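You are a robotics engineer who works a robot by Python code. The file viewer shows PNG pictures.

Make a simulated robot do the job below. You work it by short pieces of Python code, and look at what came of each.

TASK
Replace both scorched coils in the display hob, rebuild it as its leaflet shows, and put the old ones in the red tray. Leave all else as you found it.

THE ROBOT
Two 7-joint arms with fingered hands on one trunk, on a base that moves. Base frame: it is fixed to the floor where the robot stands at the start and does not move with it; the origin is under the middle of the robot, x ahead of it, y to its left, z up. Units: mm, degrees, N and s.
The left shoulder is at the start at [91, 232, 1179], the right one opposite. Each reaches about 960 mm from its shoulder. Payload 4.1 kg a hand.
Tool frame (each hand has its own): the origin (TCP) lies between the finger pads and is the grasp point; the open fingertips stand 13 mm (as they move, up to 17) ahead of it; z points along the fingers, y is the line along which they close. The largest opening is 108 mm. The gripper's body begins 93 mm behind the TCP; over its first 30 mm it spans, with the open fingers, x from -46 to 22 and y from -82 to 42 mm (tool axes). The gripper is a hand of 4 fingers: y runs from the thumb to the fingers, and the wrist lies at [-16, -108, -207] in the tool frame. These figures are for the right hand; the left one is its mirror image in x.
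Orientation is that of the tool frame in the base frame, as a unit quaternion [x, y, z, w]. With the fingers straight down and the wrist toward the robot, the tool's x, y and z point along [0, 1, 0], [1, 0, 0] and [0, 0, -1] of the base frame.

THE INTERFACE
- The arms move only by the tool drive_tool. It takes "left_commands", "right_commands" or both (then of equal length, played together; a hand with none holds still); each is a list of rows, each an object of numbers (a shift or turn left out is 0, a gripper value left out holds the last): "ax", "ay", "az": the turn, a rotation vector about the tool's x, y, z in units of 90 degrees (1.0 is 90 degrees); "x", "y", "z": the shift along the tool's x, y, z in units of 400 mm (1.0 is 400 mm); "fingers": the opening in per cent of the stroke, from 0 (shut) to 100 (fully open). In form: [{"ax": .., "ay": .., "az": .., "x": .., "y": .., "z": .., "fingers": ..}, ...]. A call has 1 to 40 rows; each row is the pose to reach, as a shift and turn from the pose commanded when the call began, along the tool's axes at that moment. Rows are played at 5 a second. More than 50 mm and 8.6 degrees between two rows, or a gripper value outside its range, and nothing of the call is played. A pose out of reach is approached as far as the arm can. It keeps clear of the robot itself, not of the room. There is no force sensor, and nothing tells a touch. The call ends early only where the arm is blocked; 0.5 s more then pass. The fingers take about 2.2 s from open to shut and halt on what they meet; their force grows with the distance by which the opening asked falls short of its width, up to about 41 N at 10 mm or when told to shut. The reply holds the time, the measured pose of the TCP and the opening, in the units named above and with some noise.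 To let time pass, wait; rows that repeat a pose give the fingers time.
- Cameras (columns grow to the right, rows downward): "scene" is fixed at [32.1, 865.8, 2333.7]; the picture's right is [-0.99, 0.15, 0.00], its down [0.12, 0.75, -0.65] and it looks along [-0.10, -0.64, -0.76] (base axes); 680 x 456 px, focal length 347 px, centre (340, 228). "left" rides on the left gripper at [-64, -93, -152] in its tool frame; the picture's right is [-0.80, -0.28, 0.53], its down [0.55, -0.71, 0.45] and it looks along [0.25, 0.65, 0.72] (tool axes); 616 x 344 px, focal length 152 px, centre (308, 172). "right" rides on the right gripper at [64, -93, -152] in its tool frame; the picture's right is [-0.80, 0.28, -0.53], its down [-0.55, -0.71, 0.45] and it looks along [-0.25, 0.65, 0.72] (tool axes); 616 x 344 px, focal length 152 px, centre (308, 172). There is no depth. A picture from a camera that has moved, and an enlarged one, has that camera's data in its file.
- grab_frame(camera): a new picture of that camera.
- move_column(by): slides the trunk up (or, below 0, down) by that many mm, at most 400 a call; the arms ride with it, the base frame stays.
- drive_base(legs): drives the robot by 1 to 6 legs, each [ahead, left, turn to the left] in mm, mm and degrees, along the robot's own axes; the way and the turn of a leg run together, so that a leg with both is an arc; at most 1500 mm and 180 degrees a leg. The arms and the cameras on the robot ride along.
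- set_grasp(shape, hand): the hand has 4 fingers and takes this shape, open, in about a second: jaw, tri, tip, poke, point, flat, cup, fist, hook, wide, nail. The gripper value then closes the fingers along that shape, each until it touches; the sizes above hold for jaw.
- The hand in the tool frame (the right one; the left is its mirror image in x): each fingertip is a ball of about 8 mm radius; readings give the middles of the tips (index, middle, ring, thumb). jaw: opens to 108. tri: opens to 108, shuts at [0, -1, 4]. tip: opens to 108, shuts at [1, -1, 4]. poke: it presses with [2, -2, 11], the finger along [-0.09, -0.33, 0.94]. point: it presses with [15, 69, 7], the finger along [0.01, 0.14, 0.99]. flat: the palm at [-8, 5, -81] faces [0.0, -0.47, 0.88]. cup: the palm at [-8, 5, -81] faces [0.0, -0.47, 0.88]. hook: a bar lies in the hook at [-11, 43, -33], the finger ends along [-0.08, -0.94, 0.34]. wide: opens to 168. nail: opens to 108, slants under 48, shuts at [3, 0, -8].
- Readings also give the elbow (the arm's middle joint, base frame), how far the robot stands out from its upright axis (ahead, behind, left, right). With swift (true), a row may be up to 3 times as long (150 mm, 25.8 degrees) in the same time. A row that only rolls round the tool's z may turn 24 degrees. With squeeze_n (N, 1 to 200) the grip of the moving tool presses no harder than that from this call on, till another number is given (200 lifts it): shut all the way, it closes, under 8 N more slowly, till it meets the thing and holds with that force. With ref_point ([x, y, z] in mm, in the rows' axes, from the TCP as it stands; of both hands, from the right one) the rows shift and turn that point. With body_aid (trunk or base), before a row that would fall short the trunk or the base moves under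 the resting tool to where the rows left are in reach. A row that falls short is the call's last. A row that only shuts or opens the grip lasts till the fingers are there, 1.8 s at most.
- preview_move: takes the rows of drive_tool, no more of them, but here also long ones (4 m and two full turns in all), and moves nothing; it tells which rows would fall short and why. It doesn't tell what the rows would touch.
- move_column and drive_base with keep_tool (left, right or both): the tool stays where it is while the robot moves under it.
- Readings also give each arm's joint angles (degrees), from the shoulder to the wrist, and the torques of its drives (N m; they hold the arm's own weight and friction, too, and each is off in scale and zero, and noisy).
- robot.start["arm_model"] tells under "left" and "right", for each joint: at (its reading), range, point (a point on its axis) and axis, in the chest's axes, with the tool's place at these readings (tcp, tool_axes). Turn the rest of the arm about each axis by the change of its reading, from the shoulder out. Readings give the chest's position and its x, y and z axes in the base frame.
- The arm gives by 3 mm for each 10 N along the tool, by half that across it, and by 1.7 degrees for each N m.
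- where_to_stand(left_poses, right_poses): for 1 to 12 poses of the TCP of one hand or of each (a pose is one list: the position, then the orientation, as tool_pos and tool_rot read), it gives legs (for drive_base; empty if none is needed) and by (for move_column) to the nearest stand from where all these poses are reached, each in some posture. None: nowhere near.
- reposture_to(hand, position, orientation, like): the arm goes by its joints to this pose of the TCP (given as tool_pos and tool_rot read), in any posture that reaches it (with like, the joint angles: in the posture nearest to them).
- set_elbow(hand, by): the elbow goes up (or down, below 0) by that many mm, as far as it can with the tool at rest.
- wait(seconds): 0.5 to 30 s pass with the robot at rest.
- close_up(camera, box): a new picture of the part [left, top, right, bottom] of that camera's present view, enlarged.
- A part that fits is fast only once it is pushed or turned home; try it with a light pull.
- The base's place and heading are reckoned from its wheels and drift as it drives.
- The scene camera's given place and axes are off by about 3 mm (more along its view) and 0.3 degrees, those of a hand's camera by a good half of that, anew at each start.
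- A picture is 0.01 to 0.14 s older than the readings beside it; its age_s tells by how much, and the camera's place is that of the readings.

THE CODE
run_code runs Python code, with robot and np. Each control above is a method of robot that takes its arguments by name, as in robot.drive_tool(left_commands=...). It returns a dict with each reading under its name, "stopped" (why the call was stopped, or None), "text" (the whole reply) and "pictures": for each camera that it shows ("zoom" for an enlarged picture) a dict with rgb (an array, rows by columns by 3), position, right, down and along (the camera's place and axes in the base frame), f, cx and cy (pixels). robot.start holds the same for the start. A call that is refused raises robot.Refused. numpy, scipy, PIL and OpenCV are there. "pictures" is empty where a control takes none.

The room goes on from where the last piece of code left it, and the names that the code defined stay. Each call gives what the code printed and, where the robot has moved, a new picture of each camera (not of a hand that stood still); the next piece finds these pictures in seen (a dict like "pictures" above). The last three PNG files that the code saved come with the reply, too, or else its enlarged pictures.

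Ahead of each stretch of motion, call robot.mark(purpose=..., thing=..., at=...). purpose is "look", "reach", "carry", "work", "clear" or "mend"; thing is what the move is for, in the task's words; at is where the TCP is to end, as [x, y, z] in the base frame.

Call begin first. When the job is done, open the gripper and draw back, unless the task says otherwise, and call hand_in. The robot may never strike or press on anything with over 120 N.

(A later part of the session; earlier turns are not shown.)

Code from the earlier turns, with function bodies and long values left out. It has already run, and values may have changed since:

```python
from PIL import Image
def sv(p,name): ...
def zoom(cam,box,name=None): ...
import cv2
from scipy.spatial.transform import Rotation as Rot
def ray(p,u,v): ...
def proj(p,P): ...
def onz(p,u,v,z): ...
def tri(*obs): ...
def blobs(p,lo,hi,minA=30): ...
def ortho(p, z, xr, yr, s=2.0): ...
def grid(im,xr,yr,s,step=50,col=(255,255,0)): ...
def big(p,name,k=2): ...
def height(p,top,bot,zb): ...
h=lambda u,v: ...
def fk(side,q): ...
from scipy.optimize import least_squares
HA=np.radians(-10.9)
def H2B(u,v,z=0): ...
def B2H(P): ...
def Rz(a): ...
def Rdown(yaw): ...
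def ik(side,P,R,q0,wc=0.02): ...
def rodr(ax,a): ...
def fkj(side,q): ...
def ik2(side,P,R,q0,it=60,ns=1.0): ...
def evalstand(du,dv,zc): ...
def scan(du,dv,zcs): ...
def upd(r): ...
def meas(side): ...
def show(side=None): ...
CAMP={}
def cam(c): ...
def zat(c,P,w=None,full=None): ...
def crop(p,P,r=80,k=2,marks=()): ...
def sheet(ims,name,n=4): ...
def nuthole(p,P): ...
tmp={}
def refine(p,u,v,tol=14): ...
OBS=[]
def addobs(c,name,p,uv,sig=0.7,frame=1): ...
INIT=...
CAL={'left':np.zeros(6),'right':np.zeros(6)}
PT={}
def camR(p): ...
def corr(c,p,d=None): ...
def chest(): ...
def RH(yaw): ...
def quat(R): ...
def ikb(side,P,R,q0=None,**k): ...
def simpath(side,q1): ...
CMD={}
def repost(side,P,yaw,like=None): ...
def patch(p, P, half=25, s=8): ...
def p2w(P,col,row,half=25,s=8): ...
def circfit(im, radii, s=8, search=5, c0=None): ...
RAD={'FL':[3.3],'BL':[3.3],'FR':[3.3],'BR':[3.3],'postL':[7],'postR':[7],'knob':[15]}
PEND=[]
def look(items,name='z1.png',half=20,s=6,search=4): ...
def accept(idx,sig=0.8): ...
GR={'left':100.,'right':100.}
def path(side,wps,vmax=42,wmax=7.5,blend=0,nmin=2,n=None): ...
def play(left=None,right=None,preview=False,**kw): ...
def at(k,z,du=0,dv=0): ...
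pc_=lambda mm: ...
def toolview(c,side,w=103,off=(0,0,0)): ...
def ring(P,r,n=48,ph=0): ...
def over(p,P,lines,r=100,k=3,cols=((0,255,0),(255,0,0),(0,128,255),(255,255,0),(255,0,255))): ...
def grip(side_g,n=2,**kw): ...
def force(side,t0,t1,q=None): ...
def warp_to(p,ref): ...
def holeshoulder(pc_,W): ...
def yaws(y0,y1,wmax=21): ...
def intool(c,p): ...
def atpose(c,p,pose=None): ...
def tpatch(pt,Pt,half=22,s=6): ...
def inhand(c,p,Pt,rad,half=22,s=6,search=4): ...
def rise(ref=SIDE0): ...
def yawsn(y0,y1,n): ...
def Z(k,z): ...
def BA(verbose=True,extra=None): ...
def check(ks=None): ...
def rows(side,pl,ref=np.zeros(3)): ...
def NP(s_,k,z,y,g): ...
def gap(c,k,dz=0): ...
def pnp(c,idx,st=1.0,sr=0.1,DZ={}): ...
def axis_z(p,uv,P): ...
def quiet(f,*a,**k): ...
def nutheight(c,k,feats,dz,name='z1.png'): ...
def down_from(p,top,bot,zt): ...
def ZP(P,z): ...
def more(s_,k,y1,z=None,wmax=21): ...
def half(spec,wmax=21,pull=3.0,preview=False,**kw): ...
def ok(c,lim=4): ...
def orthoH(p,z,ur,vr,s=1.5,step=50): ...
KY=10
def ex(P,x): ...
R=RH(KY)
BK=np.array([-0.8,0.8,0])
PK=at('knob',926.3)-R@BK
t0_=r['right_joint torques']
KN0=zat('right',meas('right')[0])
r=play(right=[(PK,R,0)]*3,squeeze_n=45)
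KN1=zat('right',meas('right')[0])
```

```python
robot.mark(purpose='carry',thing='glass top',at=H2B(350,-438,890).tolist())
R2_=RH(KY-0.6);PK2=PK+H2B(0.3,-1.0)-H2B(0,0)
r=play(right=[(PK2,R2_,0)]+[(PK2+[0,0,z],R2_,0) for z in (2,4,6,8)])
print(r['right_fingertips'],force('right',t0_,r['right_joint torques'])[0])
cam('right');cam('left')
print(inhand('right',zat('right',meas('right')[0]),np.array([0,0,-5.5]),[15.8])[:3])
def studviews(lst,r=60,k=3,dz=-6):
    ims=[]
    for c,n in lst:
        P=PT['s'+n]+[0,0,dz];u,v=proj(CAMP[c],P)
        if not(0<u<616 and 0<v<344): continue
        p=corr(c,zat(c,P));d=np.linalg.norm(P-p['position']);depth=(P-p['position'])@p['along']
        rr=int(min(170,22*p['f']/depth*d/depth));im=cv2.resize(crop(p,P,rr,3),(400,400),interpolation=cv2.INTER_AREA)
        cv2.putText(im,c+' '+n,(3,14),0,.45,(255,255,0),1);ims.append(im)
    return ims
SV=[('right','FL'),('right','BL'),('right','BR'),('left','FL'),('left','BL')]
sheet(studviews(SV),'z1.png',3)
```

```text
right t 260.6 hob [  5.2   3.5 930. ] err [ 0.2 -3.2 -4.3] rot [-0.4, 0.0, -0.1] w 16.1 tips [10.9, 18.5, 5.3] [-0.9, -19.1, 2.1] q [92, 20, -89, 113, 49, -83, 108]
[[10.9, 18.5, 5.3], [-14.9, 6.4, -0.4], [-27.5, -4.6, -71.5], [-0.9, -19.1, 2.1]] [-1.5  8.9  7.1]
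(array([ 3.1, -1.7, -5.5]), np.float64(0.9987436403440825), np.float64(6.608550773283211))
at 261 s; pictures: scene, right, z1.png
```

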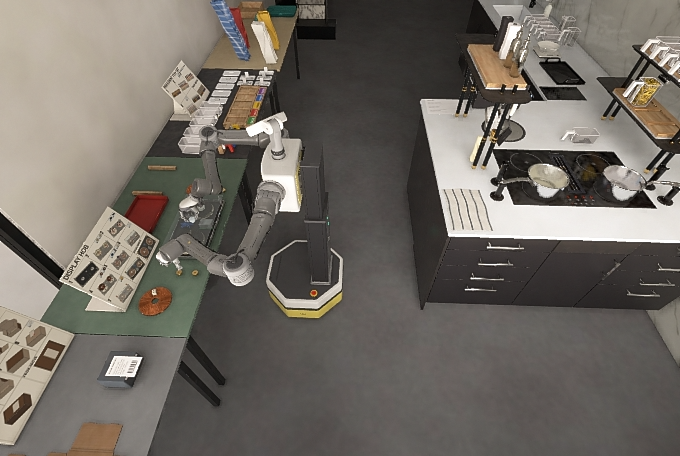

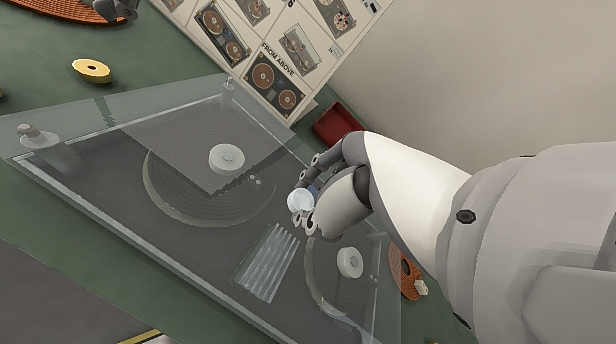

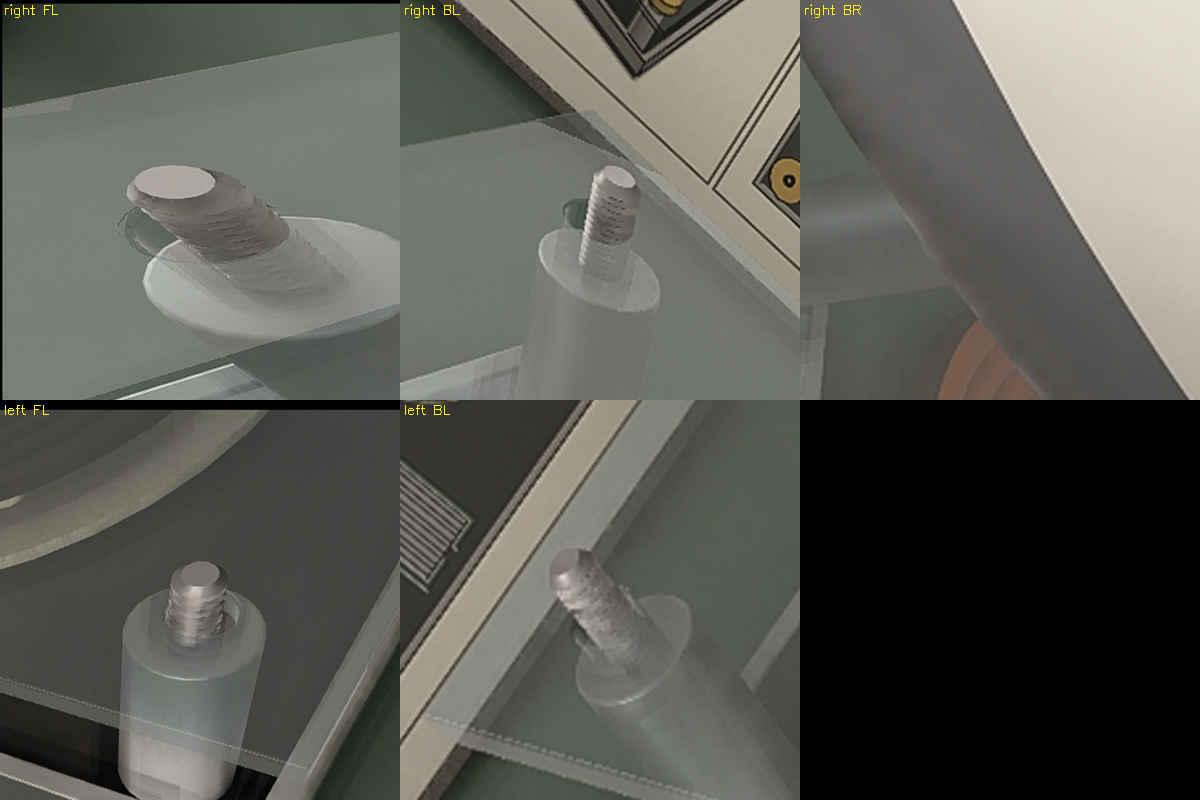

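```python
robot.mark(purpose='mend',thing='knob of the glass top',at=at('knob',926.3).tolist())
r=play(right=[(PK2+[0,0,4],R,0),(PK2+[0,0,1],R,0),(PK2+[0,0,1],R,pc_(56)),(PK2+[0,0,1],R,pc_(56)),(PK2+[0,0,10],R,pc_(62)),(PK2+[0,0,26],R,pc_(72)),(PK2+[0,0,34],R,pc_(80))])
upd(robot.set_grasp(shape='tip',hand='right'));GR['right']=100.
r=play(right=path('right',[(ZP(PK2,948),R,pc_(50))]))
print(r['right_fingertips'])
cam('right');cam('left')
print(inhand('right',zat('right',PT['knob']),np.array([0,0,948-931.5]),[15.8],search=6)[:3])
sheet([toolview('right','right',130),toolview('left','right',80)],'z1.png',2)
sheet(studviews(SV),'z2.png',3)
```

```text
right t 263.7 hob [  2.3   8.  958.8] err [-2.7  1.3 -1.5] rot [0.0, 0.0, 0.1] w 77.6 tips [9.9, 47.2, 4.4] [-4.8, -46.7, 2.1] q [94, 21, -86, 114, 52, -84, 106]
right t 266.5 hob [  4.1   5.6 947.4] err [-0.9 -1.1 -0.6] rot [-0.1, -0.1, 0.1] w 56.1 tips [0.1, 32.7, 3.7] [-3.3, -34.8, 2.4] q [93, 21, -88, 114, 51, -83, 107]
[[0.1, 32.7, 3.7], [-10.6, -4.3, -51.0], [-26.8, -7.3, -60.2], [-3.3, -34.8, 2.4]]
(array([ 1.8,  0.1, 16.5]), np.float64(1.0037652925371767), np.float64(13.725801318677592))
at 266 s; pictures: scene, right, z1.png, z2.png
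```

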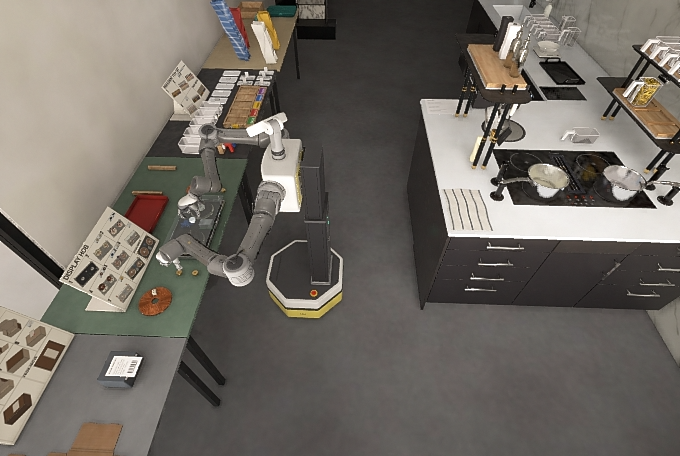

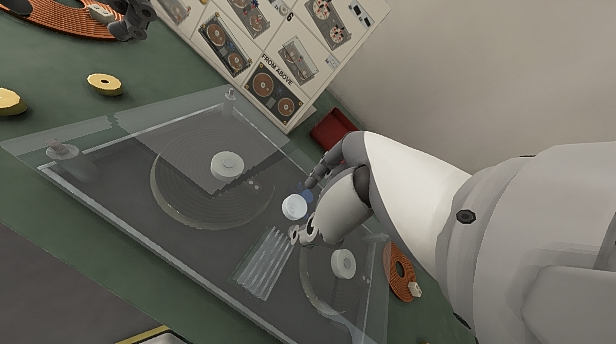

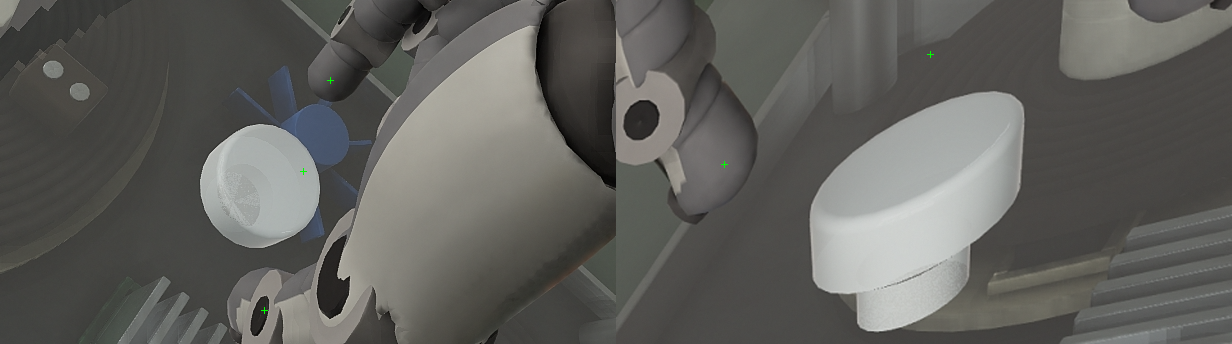

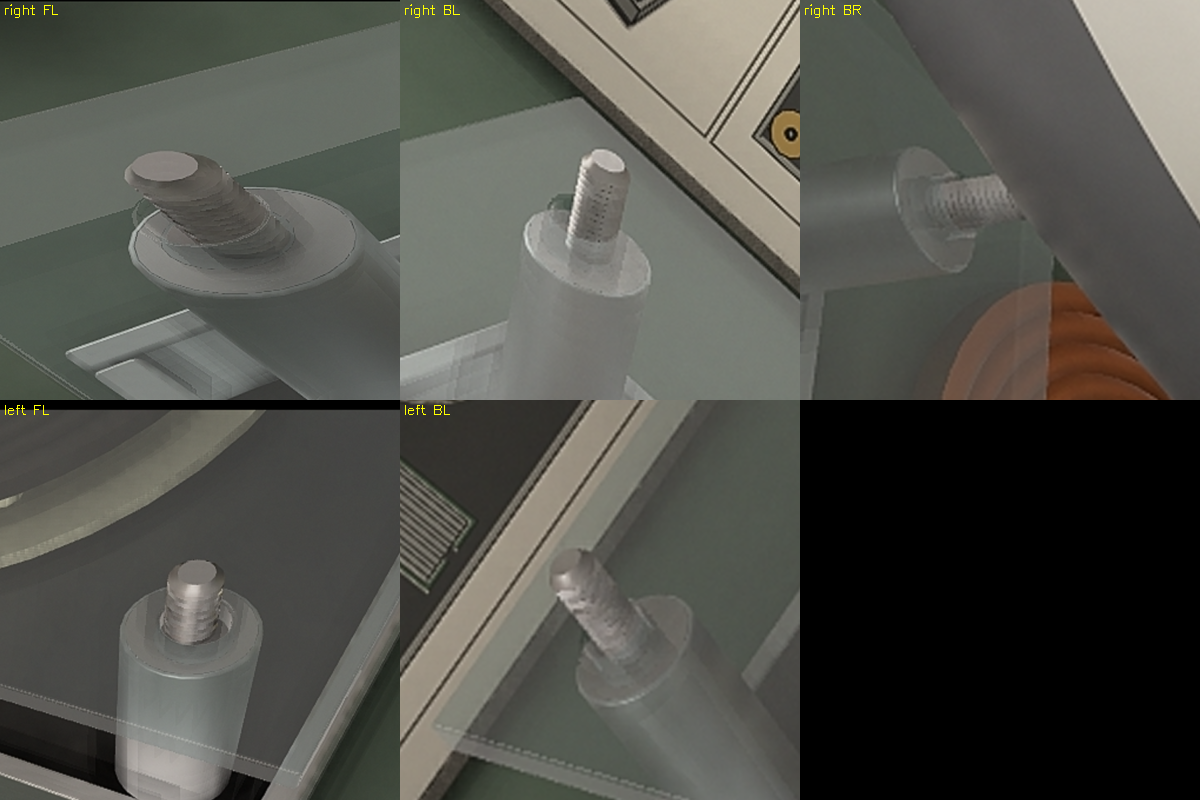

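```python
PK=ZP(PK2,925.8)+R@np.array([1.4,0.2,0])
r=play(right=path('right',[(PK,R,pc_(46),10)]))
t0_=r['right_joint torques']
def knob(z=-5.5):
    cam('right');W_,sc_,q,im=inhand('right',zat('right',meas('right')[0]),np.array([0,0,z]),[15.8],search=6);print('   knob',W_,round(sc_,3),round(q));return W_,im
W_,im0=knob()
if abs(W_[0])<1.3:
    r=play(right=[(PK,R,0)]*2,squeeze_n=45)
    W_,im1=knob();print(force('right',t0_,r['right_joint torques'])[0])
    robot.mark(purpose='carry',thing='glass top',at=H2B(350,-438,890).tolist())
    r=play(right=[(PK+[0,0,z],R,0) for z in (2,4,6,8)])
    W_,im2=knob();print(force('right',t0_,r['right_joint torques'])[0])
    cam('left');sheet([im0,im1,im2,toolview('left','right',80)],'z1.png',4)
    sheet(studviews(SV),'z2.png',3)
```

```text
right t 267.7 hob [  4.4   7.4 926. ] err [-0.6 -0.7  0.2] rot [-0.1, 0.1, 0.1] w 46.8 tips [-0.3, 30.4, 3.9] [-3.7, -31.2, 2.8] q [91, 20, -90, 112, 48, -83, 107]
   knob [-0.2 -0.5 -5.5] 0.999 10
right t 269.8 hob [  4.    7.1 924.7] err [-1.  -1.  -1.1] rot [-0.1, -0.1, 0.1] w 27.7 tips [0.6, 23.1, 2.9] [0.1, -17.2, 1.4] q [91, 20, -90, 113, 48, -83, 107]
   knob [-0.2  2.8 -5.5] 1.009 10
[2.2 1.6 1.7]
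right t 271.1 hob [  4.5   8.  930.4] err [-0.5 -0.1 -3.4] rot [-0.2, -0.0, 0.1] w 27.7 tips [0.6, 23.1, 2.9] [0.1, -17.2, 1.4] q [92, 20, -89, 113, 49, -83, 107]
   knob [-0.1  2.5 -5.5] 1.003 10
[3.5 4.1 7.5]
at 271 s; pictures: scene, right, z2.png
```

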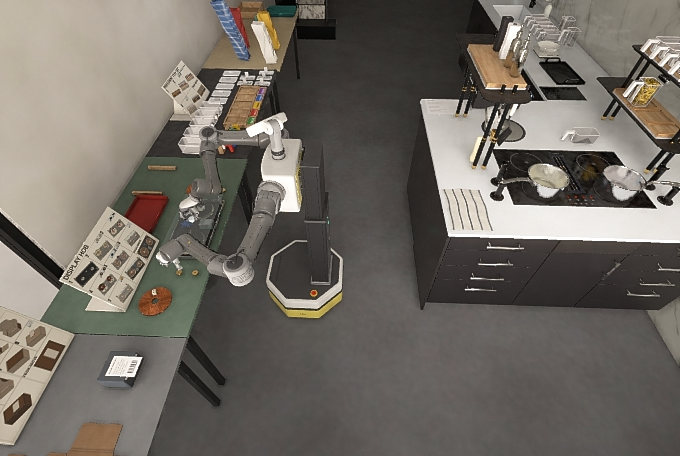

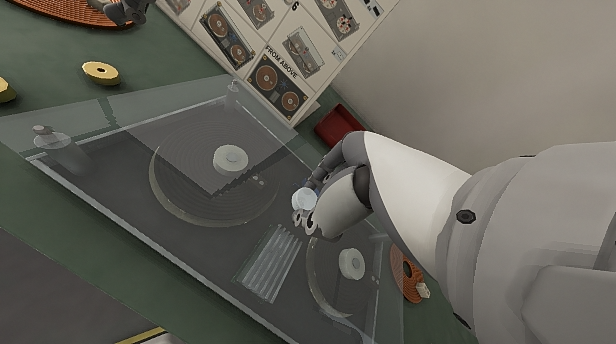

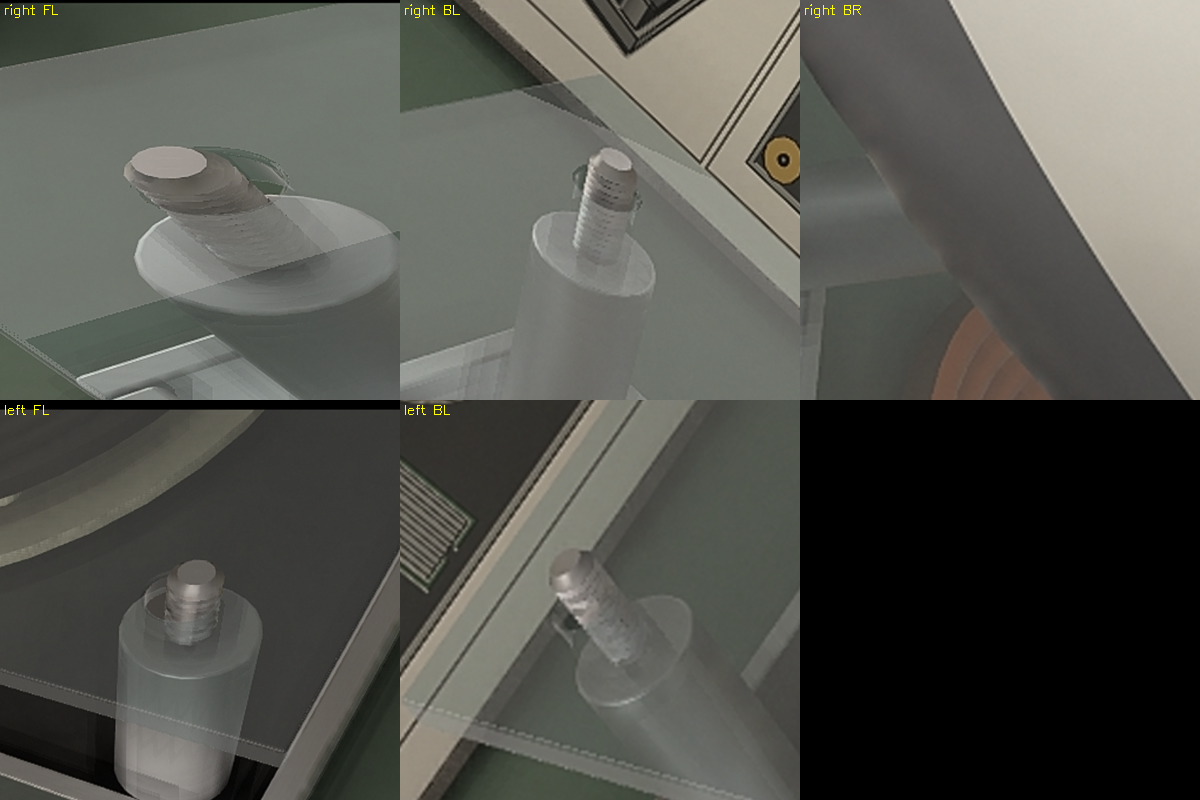

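```python
du=H2B(-2,-0.5)-H2B(0,0)
r=play(right=[(PK+du*f_+[0,0,z],R,0) for z,f_ in ((10,.6),(13,1),(17,1),(22,1),(28,1),(32,1))])
W_,im2=knob();print(force('right',t0_,r['right_joint torques'])[0])
cam('left');cam('scene')
sheet(studviews(SV,dz=2)+[cv2.resize(im2,(400,400))],'z1.png',3)
GS=zoom('scene',[150,180,240,270]);big(GS,'z2.png',1.5)
```

```text
right t 272.8 hob [  3.3   8.4 956.6] err [ 0.3  0.8 -1.2] rot [-0.1, -0.1, 0.1] w 28.3 tips [0.7, 25.6, 3.7] [-0.3, -14.9, 2.4] q [94, 21, -87, 114, 52, -84, 107]
   knob [ 0.4  4.8 -5.5] 0.978 10
[-0.  -1.6  6.2]
at 273 s; pictures: scene, right, z1.png, z2.png
```

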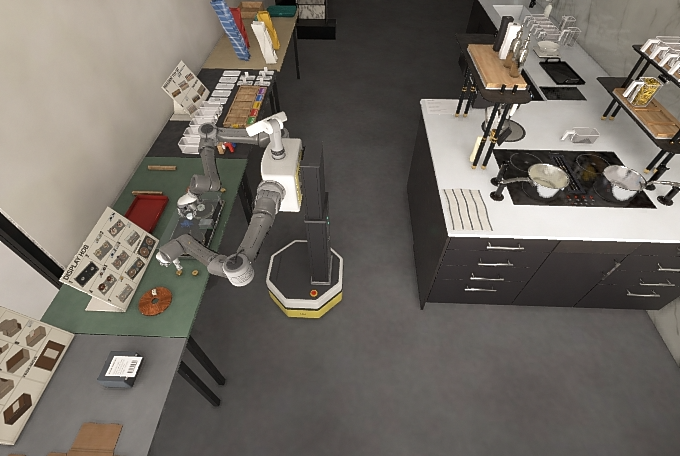

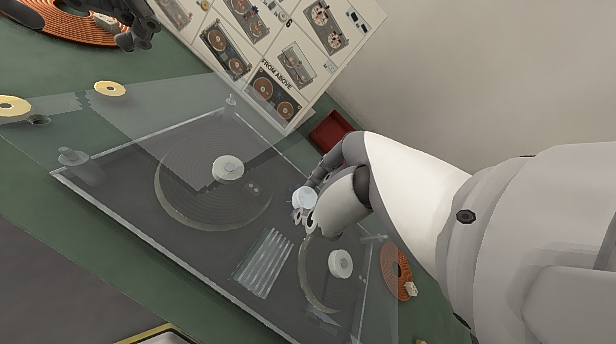

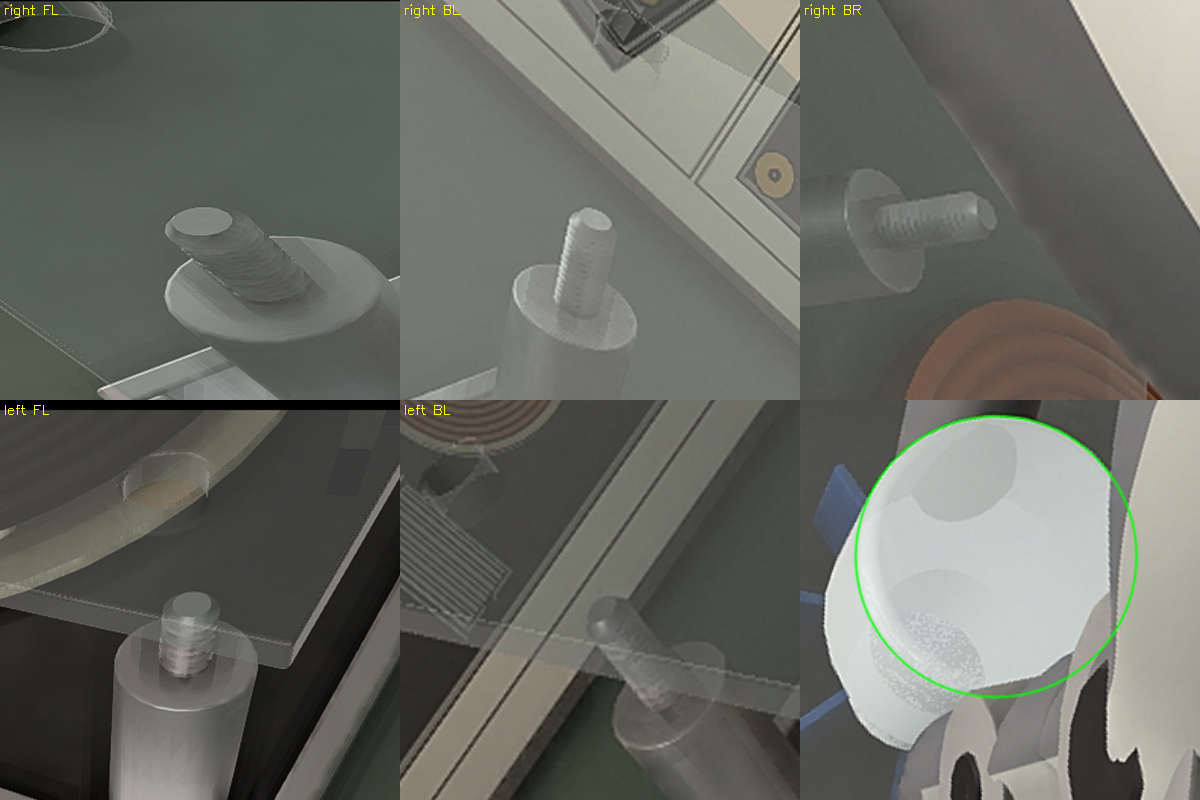

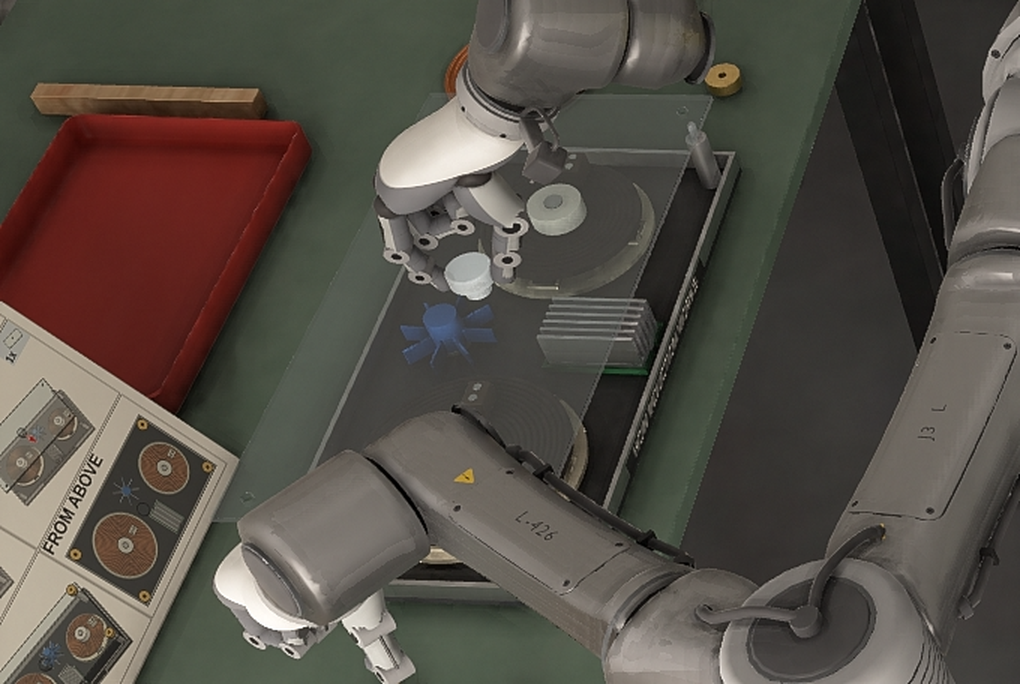

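```python
def holes(lst,dxy,z,name='z1.png',search=6):
    look([(c,'h'+n,ZP(PT['s'+n]+dxy,z),[4.0]) for c,n in lst],name,half=22,s=7,search=search)
holes([('right','FL'),('right','BL'),('left','FL'),('left','BL')],H2B(3,2)-H2B(0,0),939)
for i,j in ((0,2),(1,3)):
    Q,e=tri((corr('right',PEND[i][2]),*PEND[i][3]),(corr('left',PEND[j][2]),*PEND[j][3]));print(B2H(Q),e)
```

```text
0 right hFL [-82.7 207.1 939. ] d [-0.9  5.9  0. ] scale 1.023 q 6.6
1 right hBL [107.6 205.9 939. ] d [5.8 6.1 0. ] scale 0.925 q 9.2
2 left hFL [-78.9 194.9 939. ] d [ 2.9 -6.3  0. ] scale 0.992 q 5.7
3 left hBL [104.4 199.8 939. ] d [ 2.6 -0.1  0. ] scale 1.021 q 4.5
[-82.1 200.5 946.6] [1.3, 1.3]
[101.3 201.7 942.5] [1.3, 1.3]
at 273 s; pictures: z1.png
```

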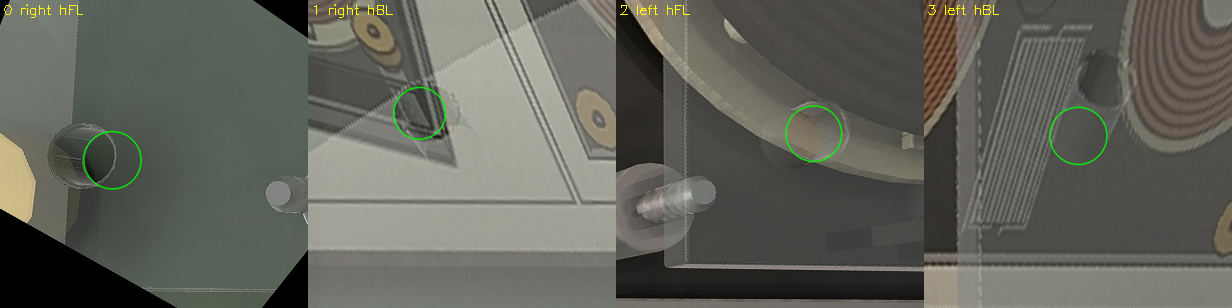

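```python
holes([('right','FL'),('right','BL'),('left','FL'),('left','BL')],H2B(3,2)-H2B(0,0),950,search=4)
for i,j in ((0,2),(1,3)):
    Q,e=tri((corr('right',PEND[i][2]),*PEND[i][3]),(corr('left',PEND[j][2]),*PEND[j][3]));print(B2H(Q),e)
cam('scene');p=zat('scene',H2B(-90,-190,930));big(p,'z2.png');SFR=p
```

```text
0 right hFL [-83.1 201.4 950. ] d [-1.3  0.2  0. ] scale 1.088 q 8.8
1 right hBL [104.6 199.3 950. ] d [ 2.8 -0.5  0. ] scale 0.997 q 6.8
2 left hFL [-81.2 202.8 950. ] d [0.6 1.6 0. ] scale 0.996 q 7.1
3 left hBL [ 99.6 198.1 950. ] d [-2.2 -1.8  0. ] scale 1.007 q 5.4
[-82.  202.3 949.3] [1.0, 1.0]
[101.7 197.7 950.4] [1.5, 1.5]
at 273 s; pictures: z1.png, z2.png
```

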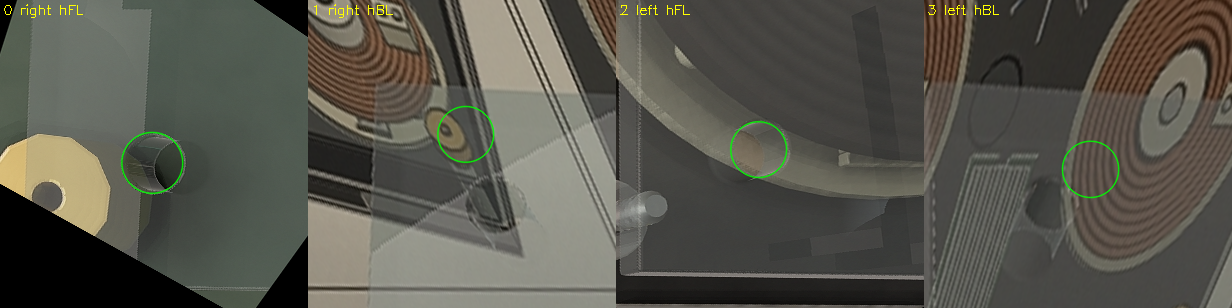

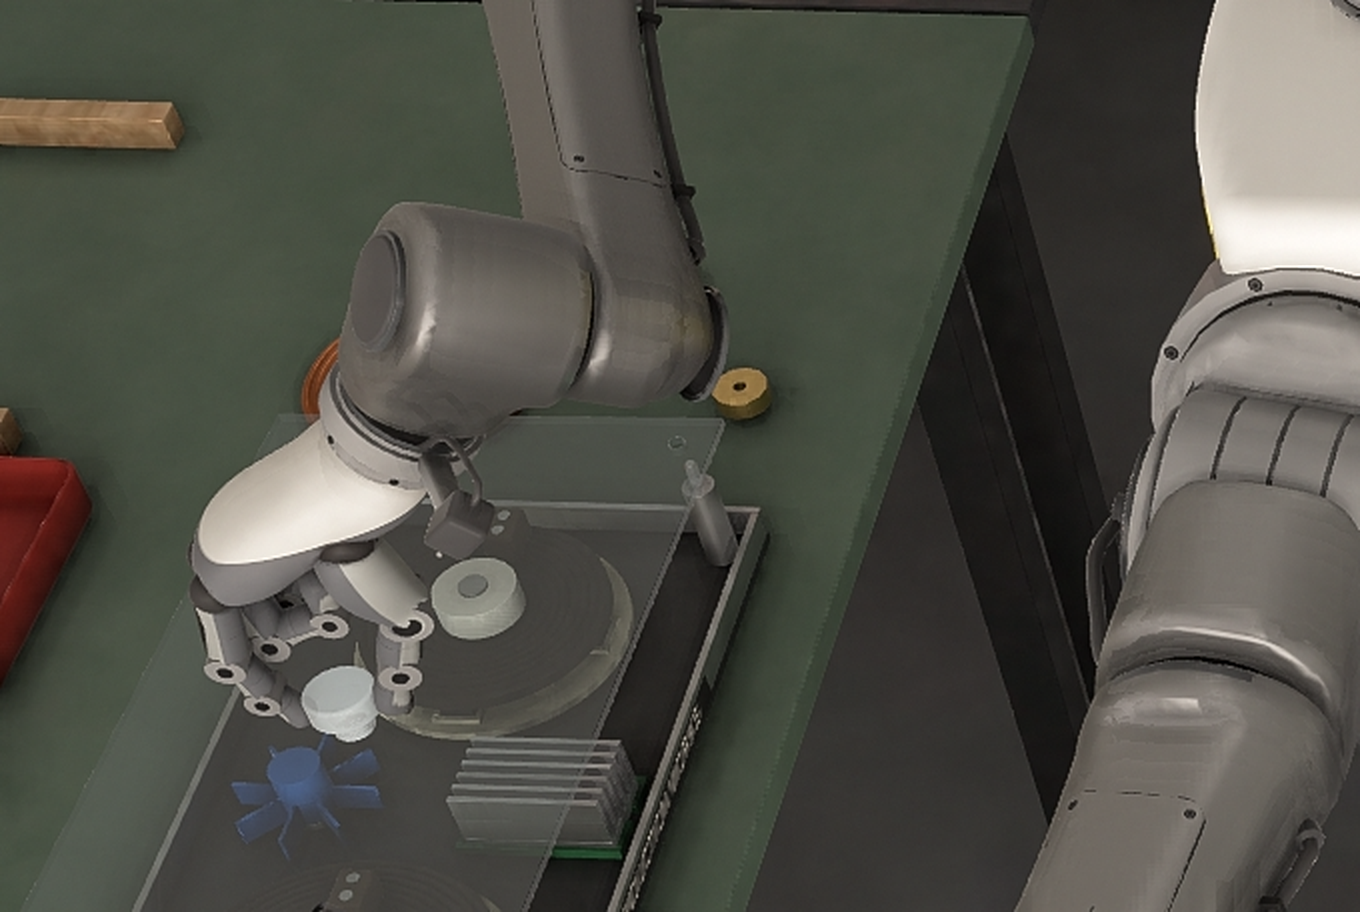

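```python
def tiltR(nu,nv):
    n=H2B(nu,nv)-H2B(0,0)+[0,0,1];n/=np.linalg.norm(n);ax=np.cross(n,[0,0,1]);return Rot.from_rotvec(ax/np.linalg.norm(ax)*np.arccos(n[2])).as_matrix()
cam('right');GH0={n:zat('right',ZP(PT['s'+n],947)) for n in ('FL','BL')}
RG=tiltR(0.037,-0.031)@R
P=CMD['right'][0]
pl=path('right',[(ZP(P,972),RG,0,10),(H2B(70,-170,980),RG,0),(H2B(340,-436,965),RG,0),(H2B(342,-437,945),RG,0,12)],vmax=32,blend=1.2)
print(len(pl));play(right=pl,preview=True)
r=play(right=pl,squeeze_n=30)
W_,im2=knob();print(force('right',t0_,r['right_joint torques'])[0])
cam('scene');p=zat('scene',H2B(350,-440,900),130);big(p,'z2.png');SR=p
Image.fromarray(orthoH(corr('right',CAMP['right']),925,(180,560),(-500,-100),2)).save('z1.png')
```

```text
22
every row is in reach
right fingertips at the last pose, as now bent (base frame): [[910.0, -996.0, 942.0], [879.0, -1004.0, 1008.0], [878.0, -1021.0, 1017.0], [870.0, -996.0, 943.0]]
right t 278.5 hob [ 343.1 -437.   944.8] err [ 1.1 -0.  -0.2] rot [-0.3, 0.1, 0.1] w 27.6 tips [2.3, 21.9, 3.9] [0.4, -17.7, 2.4] q [83, 45, -86, 59, 80, -43, 27]
   knob [ 1.2  1.1 -5.5] 0.984 10
[ 2.7 -1.9 10.9]
at 278 s; pictures: scene, right, z2.png, z1.png
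```

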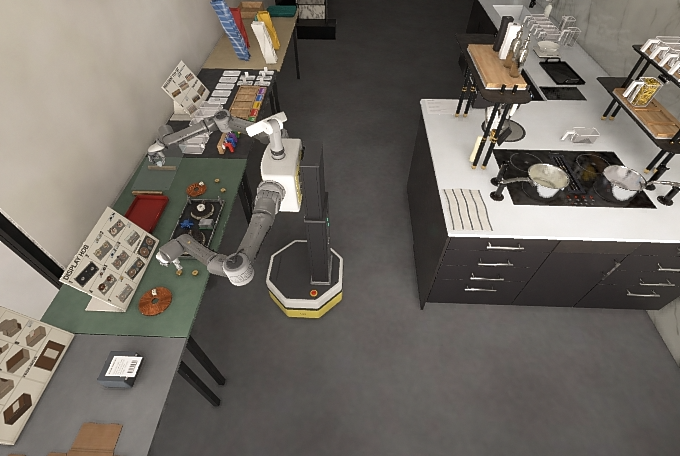

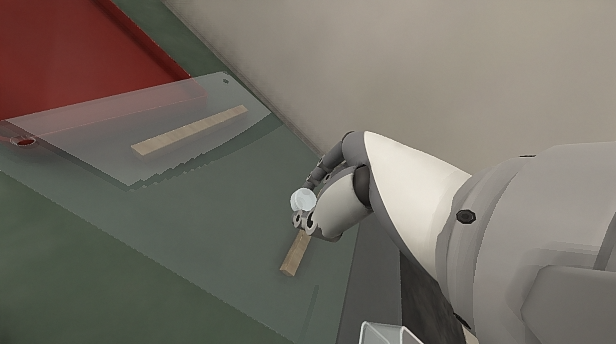

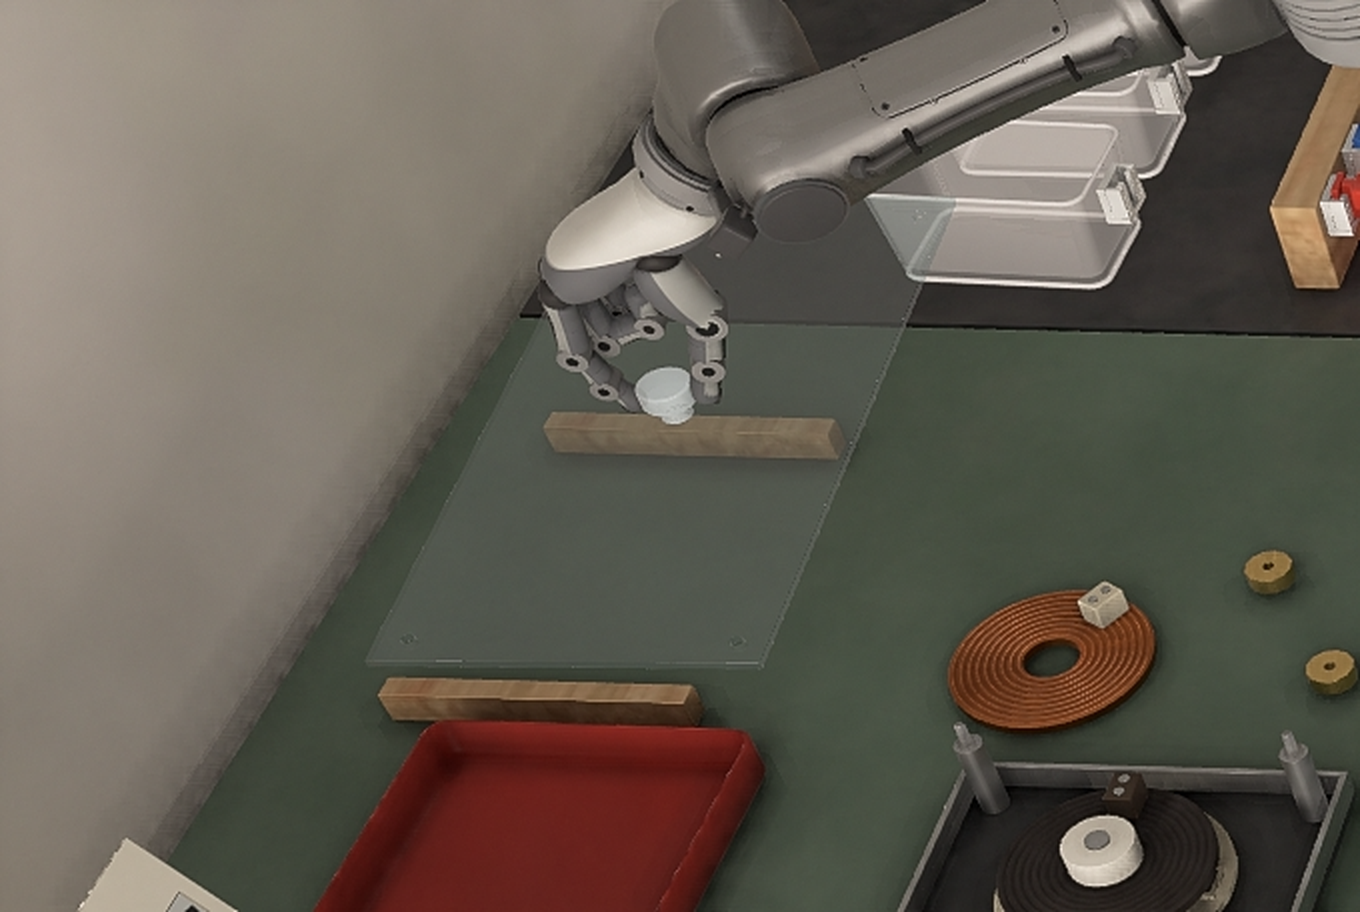

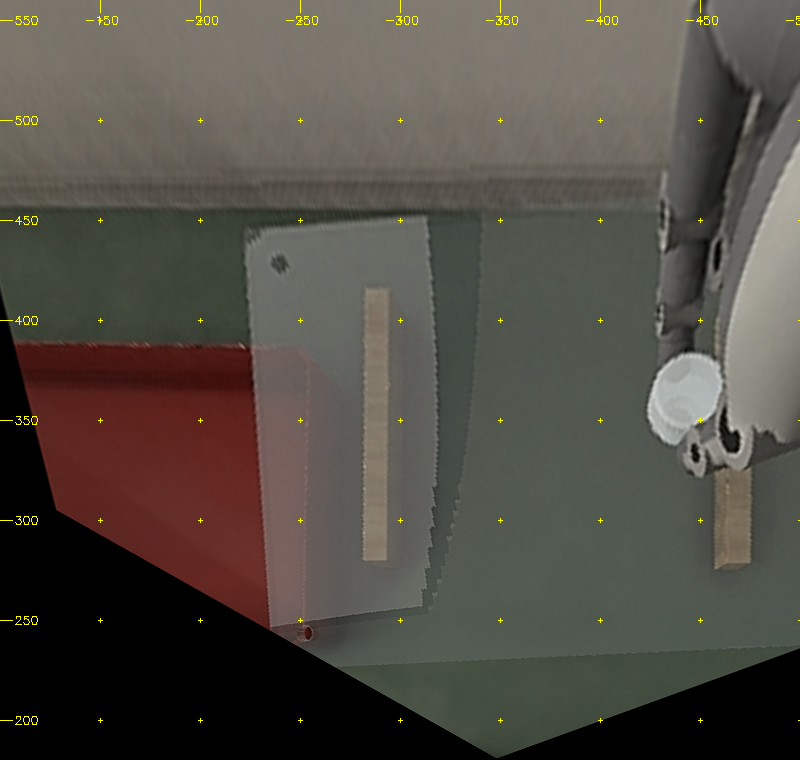

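```python
SOBS=[(tmp['scene',k][0],tmp['scene',k][1],PT[k]) for k in ('FL','BL','FR','BR')]
for k,(u,v) in {'nS1':(1094,600),'nS2':(1106,589),'postR':(1097,840),'oR1':(1119,791),'oR2':(1124,780),'r1a':(378,694),'r1b':(388,678),'r1c':(683,704),'r1d':(696,685)}.items(): SOBS.append((SR,np.array([u/2,v/2]),PT[k]))
CAL['scene']=np.zeros(6)
def f(d): return np.r_[np.concatenate([(proj(corr('scene',p,d),P)-uv)/(0.6 if i<9 else 2) for i,(p,uv,P) in enumerate(SOBS)]),d/[12,12,12,.5,.5,.5]]
s=least_squares(f,np.zeros(6),loss='soft_l1');CAL['scene']=s.x;print(s.x,s.fun[:-6])
GC=np.mean([PT[k] for k in ('FL','BL','FR','BR')],0);GC[2]=909.6
GM={k:ZP(PT[k],909.6)-GC for k in ('FL','BL','FR','BR')};GM['knob']=np.array([0,0,22.1])
eu=(GM['BL']-GM['FL']+GM['BR']-GM['FR']);eu/=np.linalg.norm(eu);ev=np.cross([0,0,1],eu)
print(B2H(GC),np.degrees(np.arctan2(eu[1],eu[0])-HA))
p=corr('right',CAMP['right']);GP={}
ims=[]
for n,(u,v) in {'FL':(21,140),'BL':(226,81)}.items():
    w=60;l=max(0,u-w/2);z=zoom('right',[l,v-w*344/616/2,l+w,v+w*344/616/2]);GP[n]=z;ims.append(z['rgb'])
sheet(ims,'z1.png',1)
big(zoom('scene',[125,150,175,200]),'z2.png')
```

```text
[-6.5  8.5 -1.8 -0.   0.   0.2] [-0.4  0.4  0.2 -0.1  0.2  0.2  0.3  0.2 -0.7 -0.6  0.   0.7 -0.2 -0.4
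  0.   0.4  0.3 -1.2 -0.2  0.4 -0.1  0.5  1.5 -0.9  0.1 -0.1]
[  5.9   6.6 909.6] -0.3690619473193935
at 278 s; pictures: z1.png, z2.png
```

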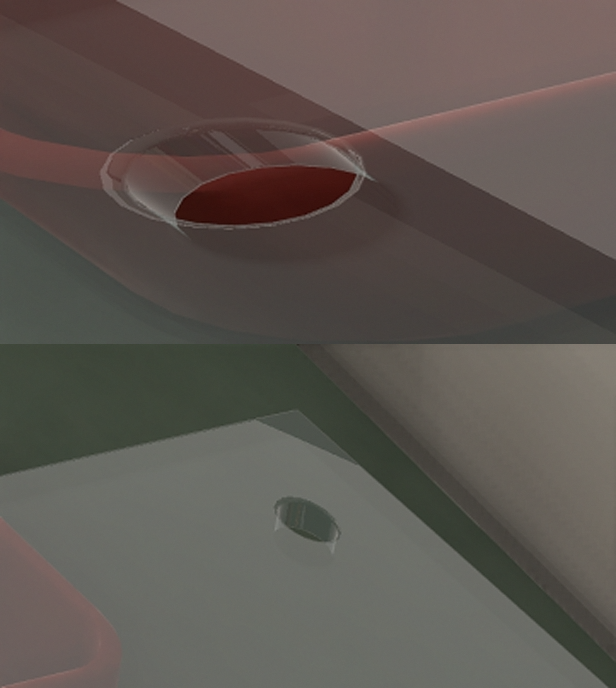

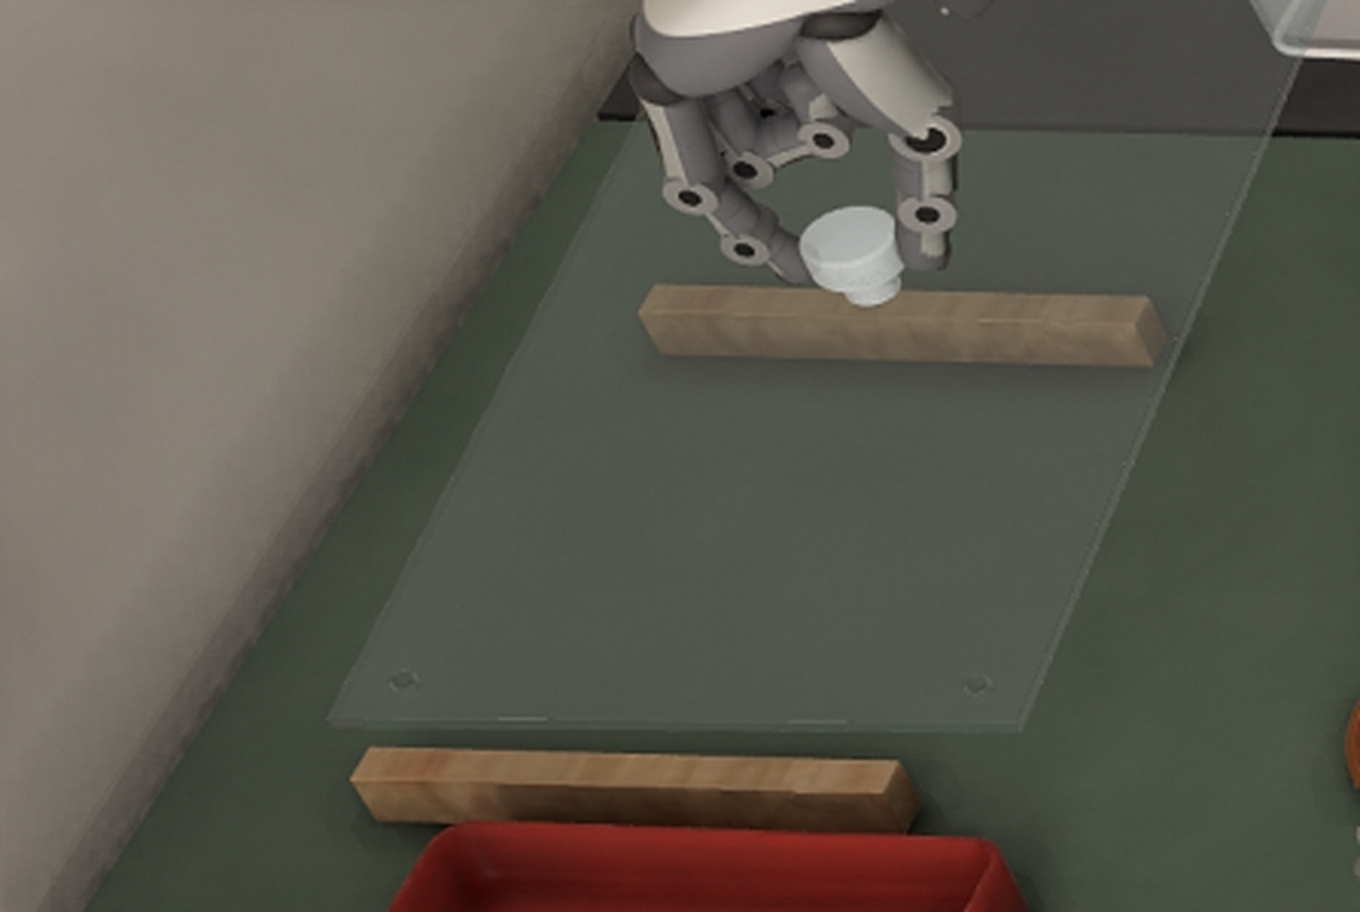

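```python
def fitglass(obs,P0):
    """obs: (corrected picture, uv, model name or vector, sigma)"""
    def pose(x): return x[:3],Rot.from_rotvec(np.radians(Rz(np.degrees(HA))@x[3:])).as_matrix()
    def f(x):
        t,Rr=pose(x);return np.concatenate([(proj(p,t+Rr@(GM[m] if isinstance(m,str) else m))-uv)/sg for p,uv,m,sg in obs])
    s=least_squares(f,np.r_[P0,0,0,0],loss='soft_l1');t,Rr=pose(s.x)
    print('glass',B2H(t),'rot(u,v,z)',np.round(s.x[3:],2).tolist(),'res',np.round(s.fun,1).tolist())
    print('   holes',{k:B2H(t+Rr@GM[k]).round(1).tolist() for k in ('FL','BL','FR','BR')});return t,Rr
def knobobs():
    p=zat('right',meas('right')[0]);W_,sc_,q,im=inhand('right',p,np.array([0,0,-4.5]),[15.8],search=6)
    return (corr('right',p),proj(intool('right',p),W_),'knob',3)
Sc=corr('scene',SR)
obs=[(corr('right',GP['FL']),np.array([234,173.]),'FL',6),(corr('right',GP['BL']),np.array([308,520-344.]),'BL',3),knobobs(),
     (Sc,np.array([738,641])/2,'FL',1),(Sc,np.array([408,638])/2,'BL',1),(Sc,np.array([920,215])/2,'FR',1)]
gt,gR=fitglass(obs,H2B(345,-437,927))
pr=corr('right',CAMP['right'])
B1=corr('right',zoom('right',[340,290,443,344]));big(B1,'z1.png')
print('bin',[B2H(onz(Sc,u/2,v/2,853)) for u,v in [(915,282),(1095,290)]])
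```

```text
glass [ 344.5 -436.5  928.3] rot(u,v,z) [-1.42, -1.35, 3.06] res [0.5, -0.3, -0.8, -0.2, -1.0, 0.4, -0.3, -1.2, 0.6, -0.8, 0.2, -0.9]
   holes {'FL': [243.7, -249.1, 921.4], 'BL': [427.1, -240.5, 925.6], 'FR': [261.7, -632.5, 931.1], 'BR': [445.5, -623.7, 935.3]}
bin [array([ 302.6, -663.4,  853. ]), array([ 181.9, -658.7,  853. ])]
at 278 s; pictures: z1.png
```

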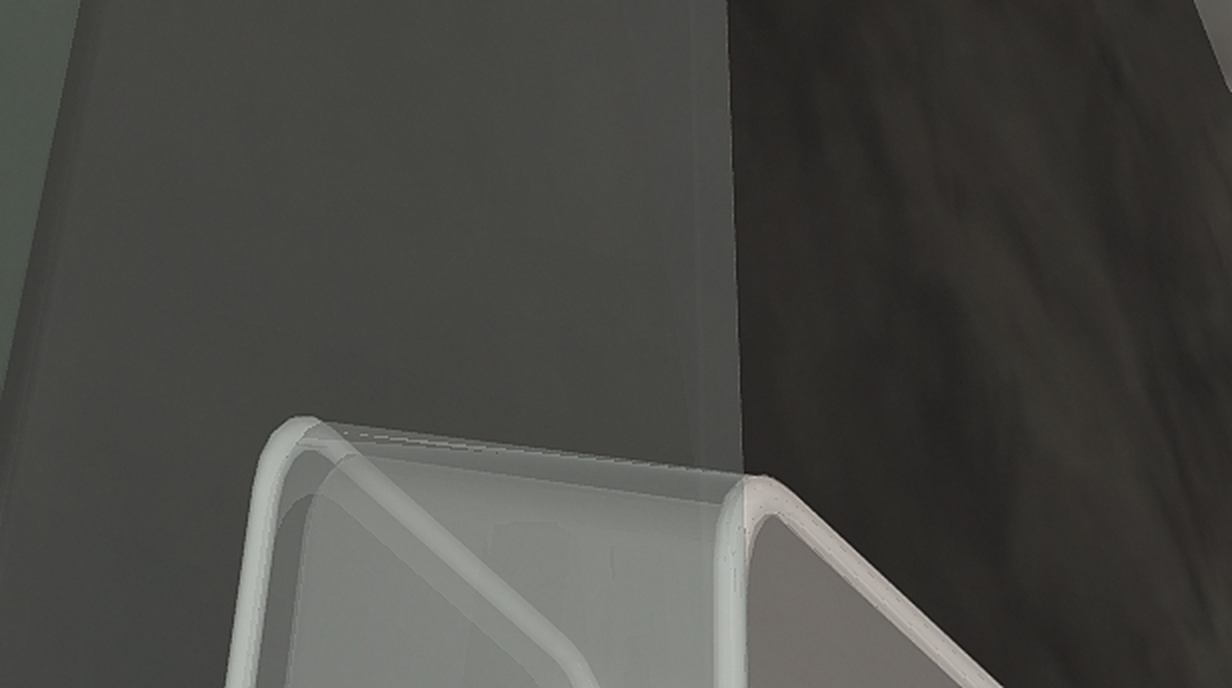

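```python
RG2=gR.T@CMD['right'][1]
P=H2B(345,-436.5,945)
pl=path('right',[(ZP(P,938),RG2,0,5),(ZP(P,905),RG2,0,14),(ZP(P,899),RG2,0,6)])
r=play(right=pl);tq1=r['right_joint torques']
cam('right');cam('scene')
def holezoom(c,P,w=60):
    return zat(c,P,w)
Pg=gt+[0,0,-46]
for n in ('FL','BL'): GP[n]=holezoom('right',Pg+GM[n])
sheet([GP['FL']['rgb'],GP['BL']['rgb']],'z1.png',1)
SR2=zat('scene',H2B(350,-440,890),113);big(SR2,'z2.png')
for n in ('FL','BL'): print(proj(corr('right',GP[n]),Pg+GM[n]))
print({n:proj(corr('scene',SR2),Pg+GM[n])*2 for n in ('FL','BL','FR','BR')})
```

```text
right t 280.2 hob [ 344.3 -435.9  899.1] err [-0.7  0.6  0.1] rot [-0.2, 0.3, -0.1] w 27.5 tips [2.3, 21.9, 3.9] [0.4, -17.7, 2.4] q [80, 42, -87, 55, 80, -41, 30]
[174.9 164.1]
[296.  166.1]
{'FL': array([743.8, 716.2]), 'BL': array([382.6, 706.3]), 'FR': array([993.5, 240. ]), 'BR': array([669.3, 232.5])}
at 280 s; pictures: scene, right, z1.png, z2.png
```

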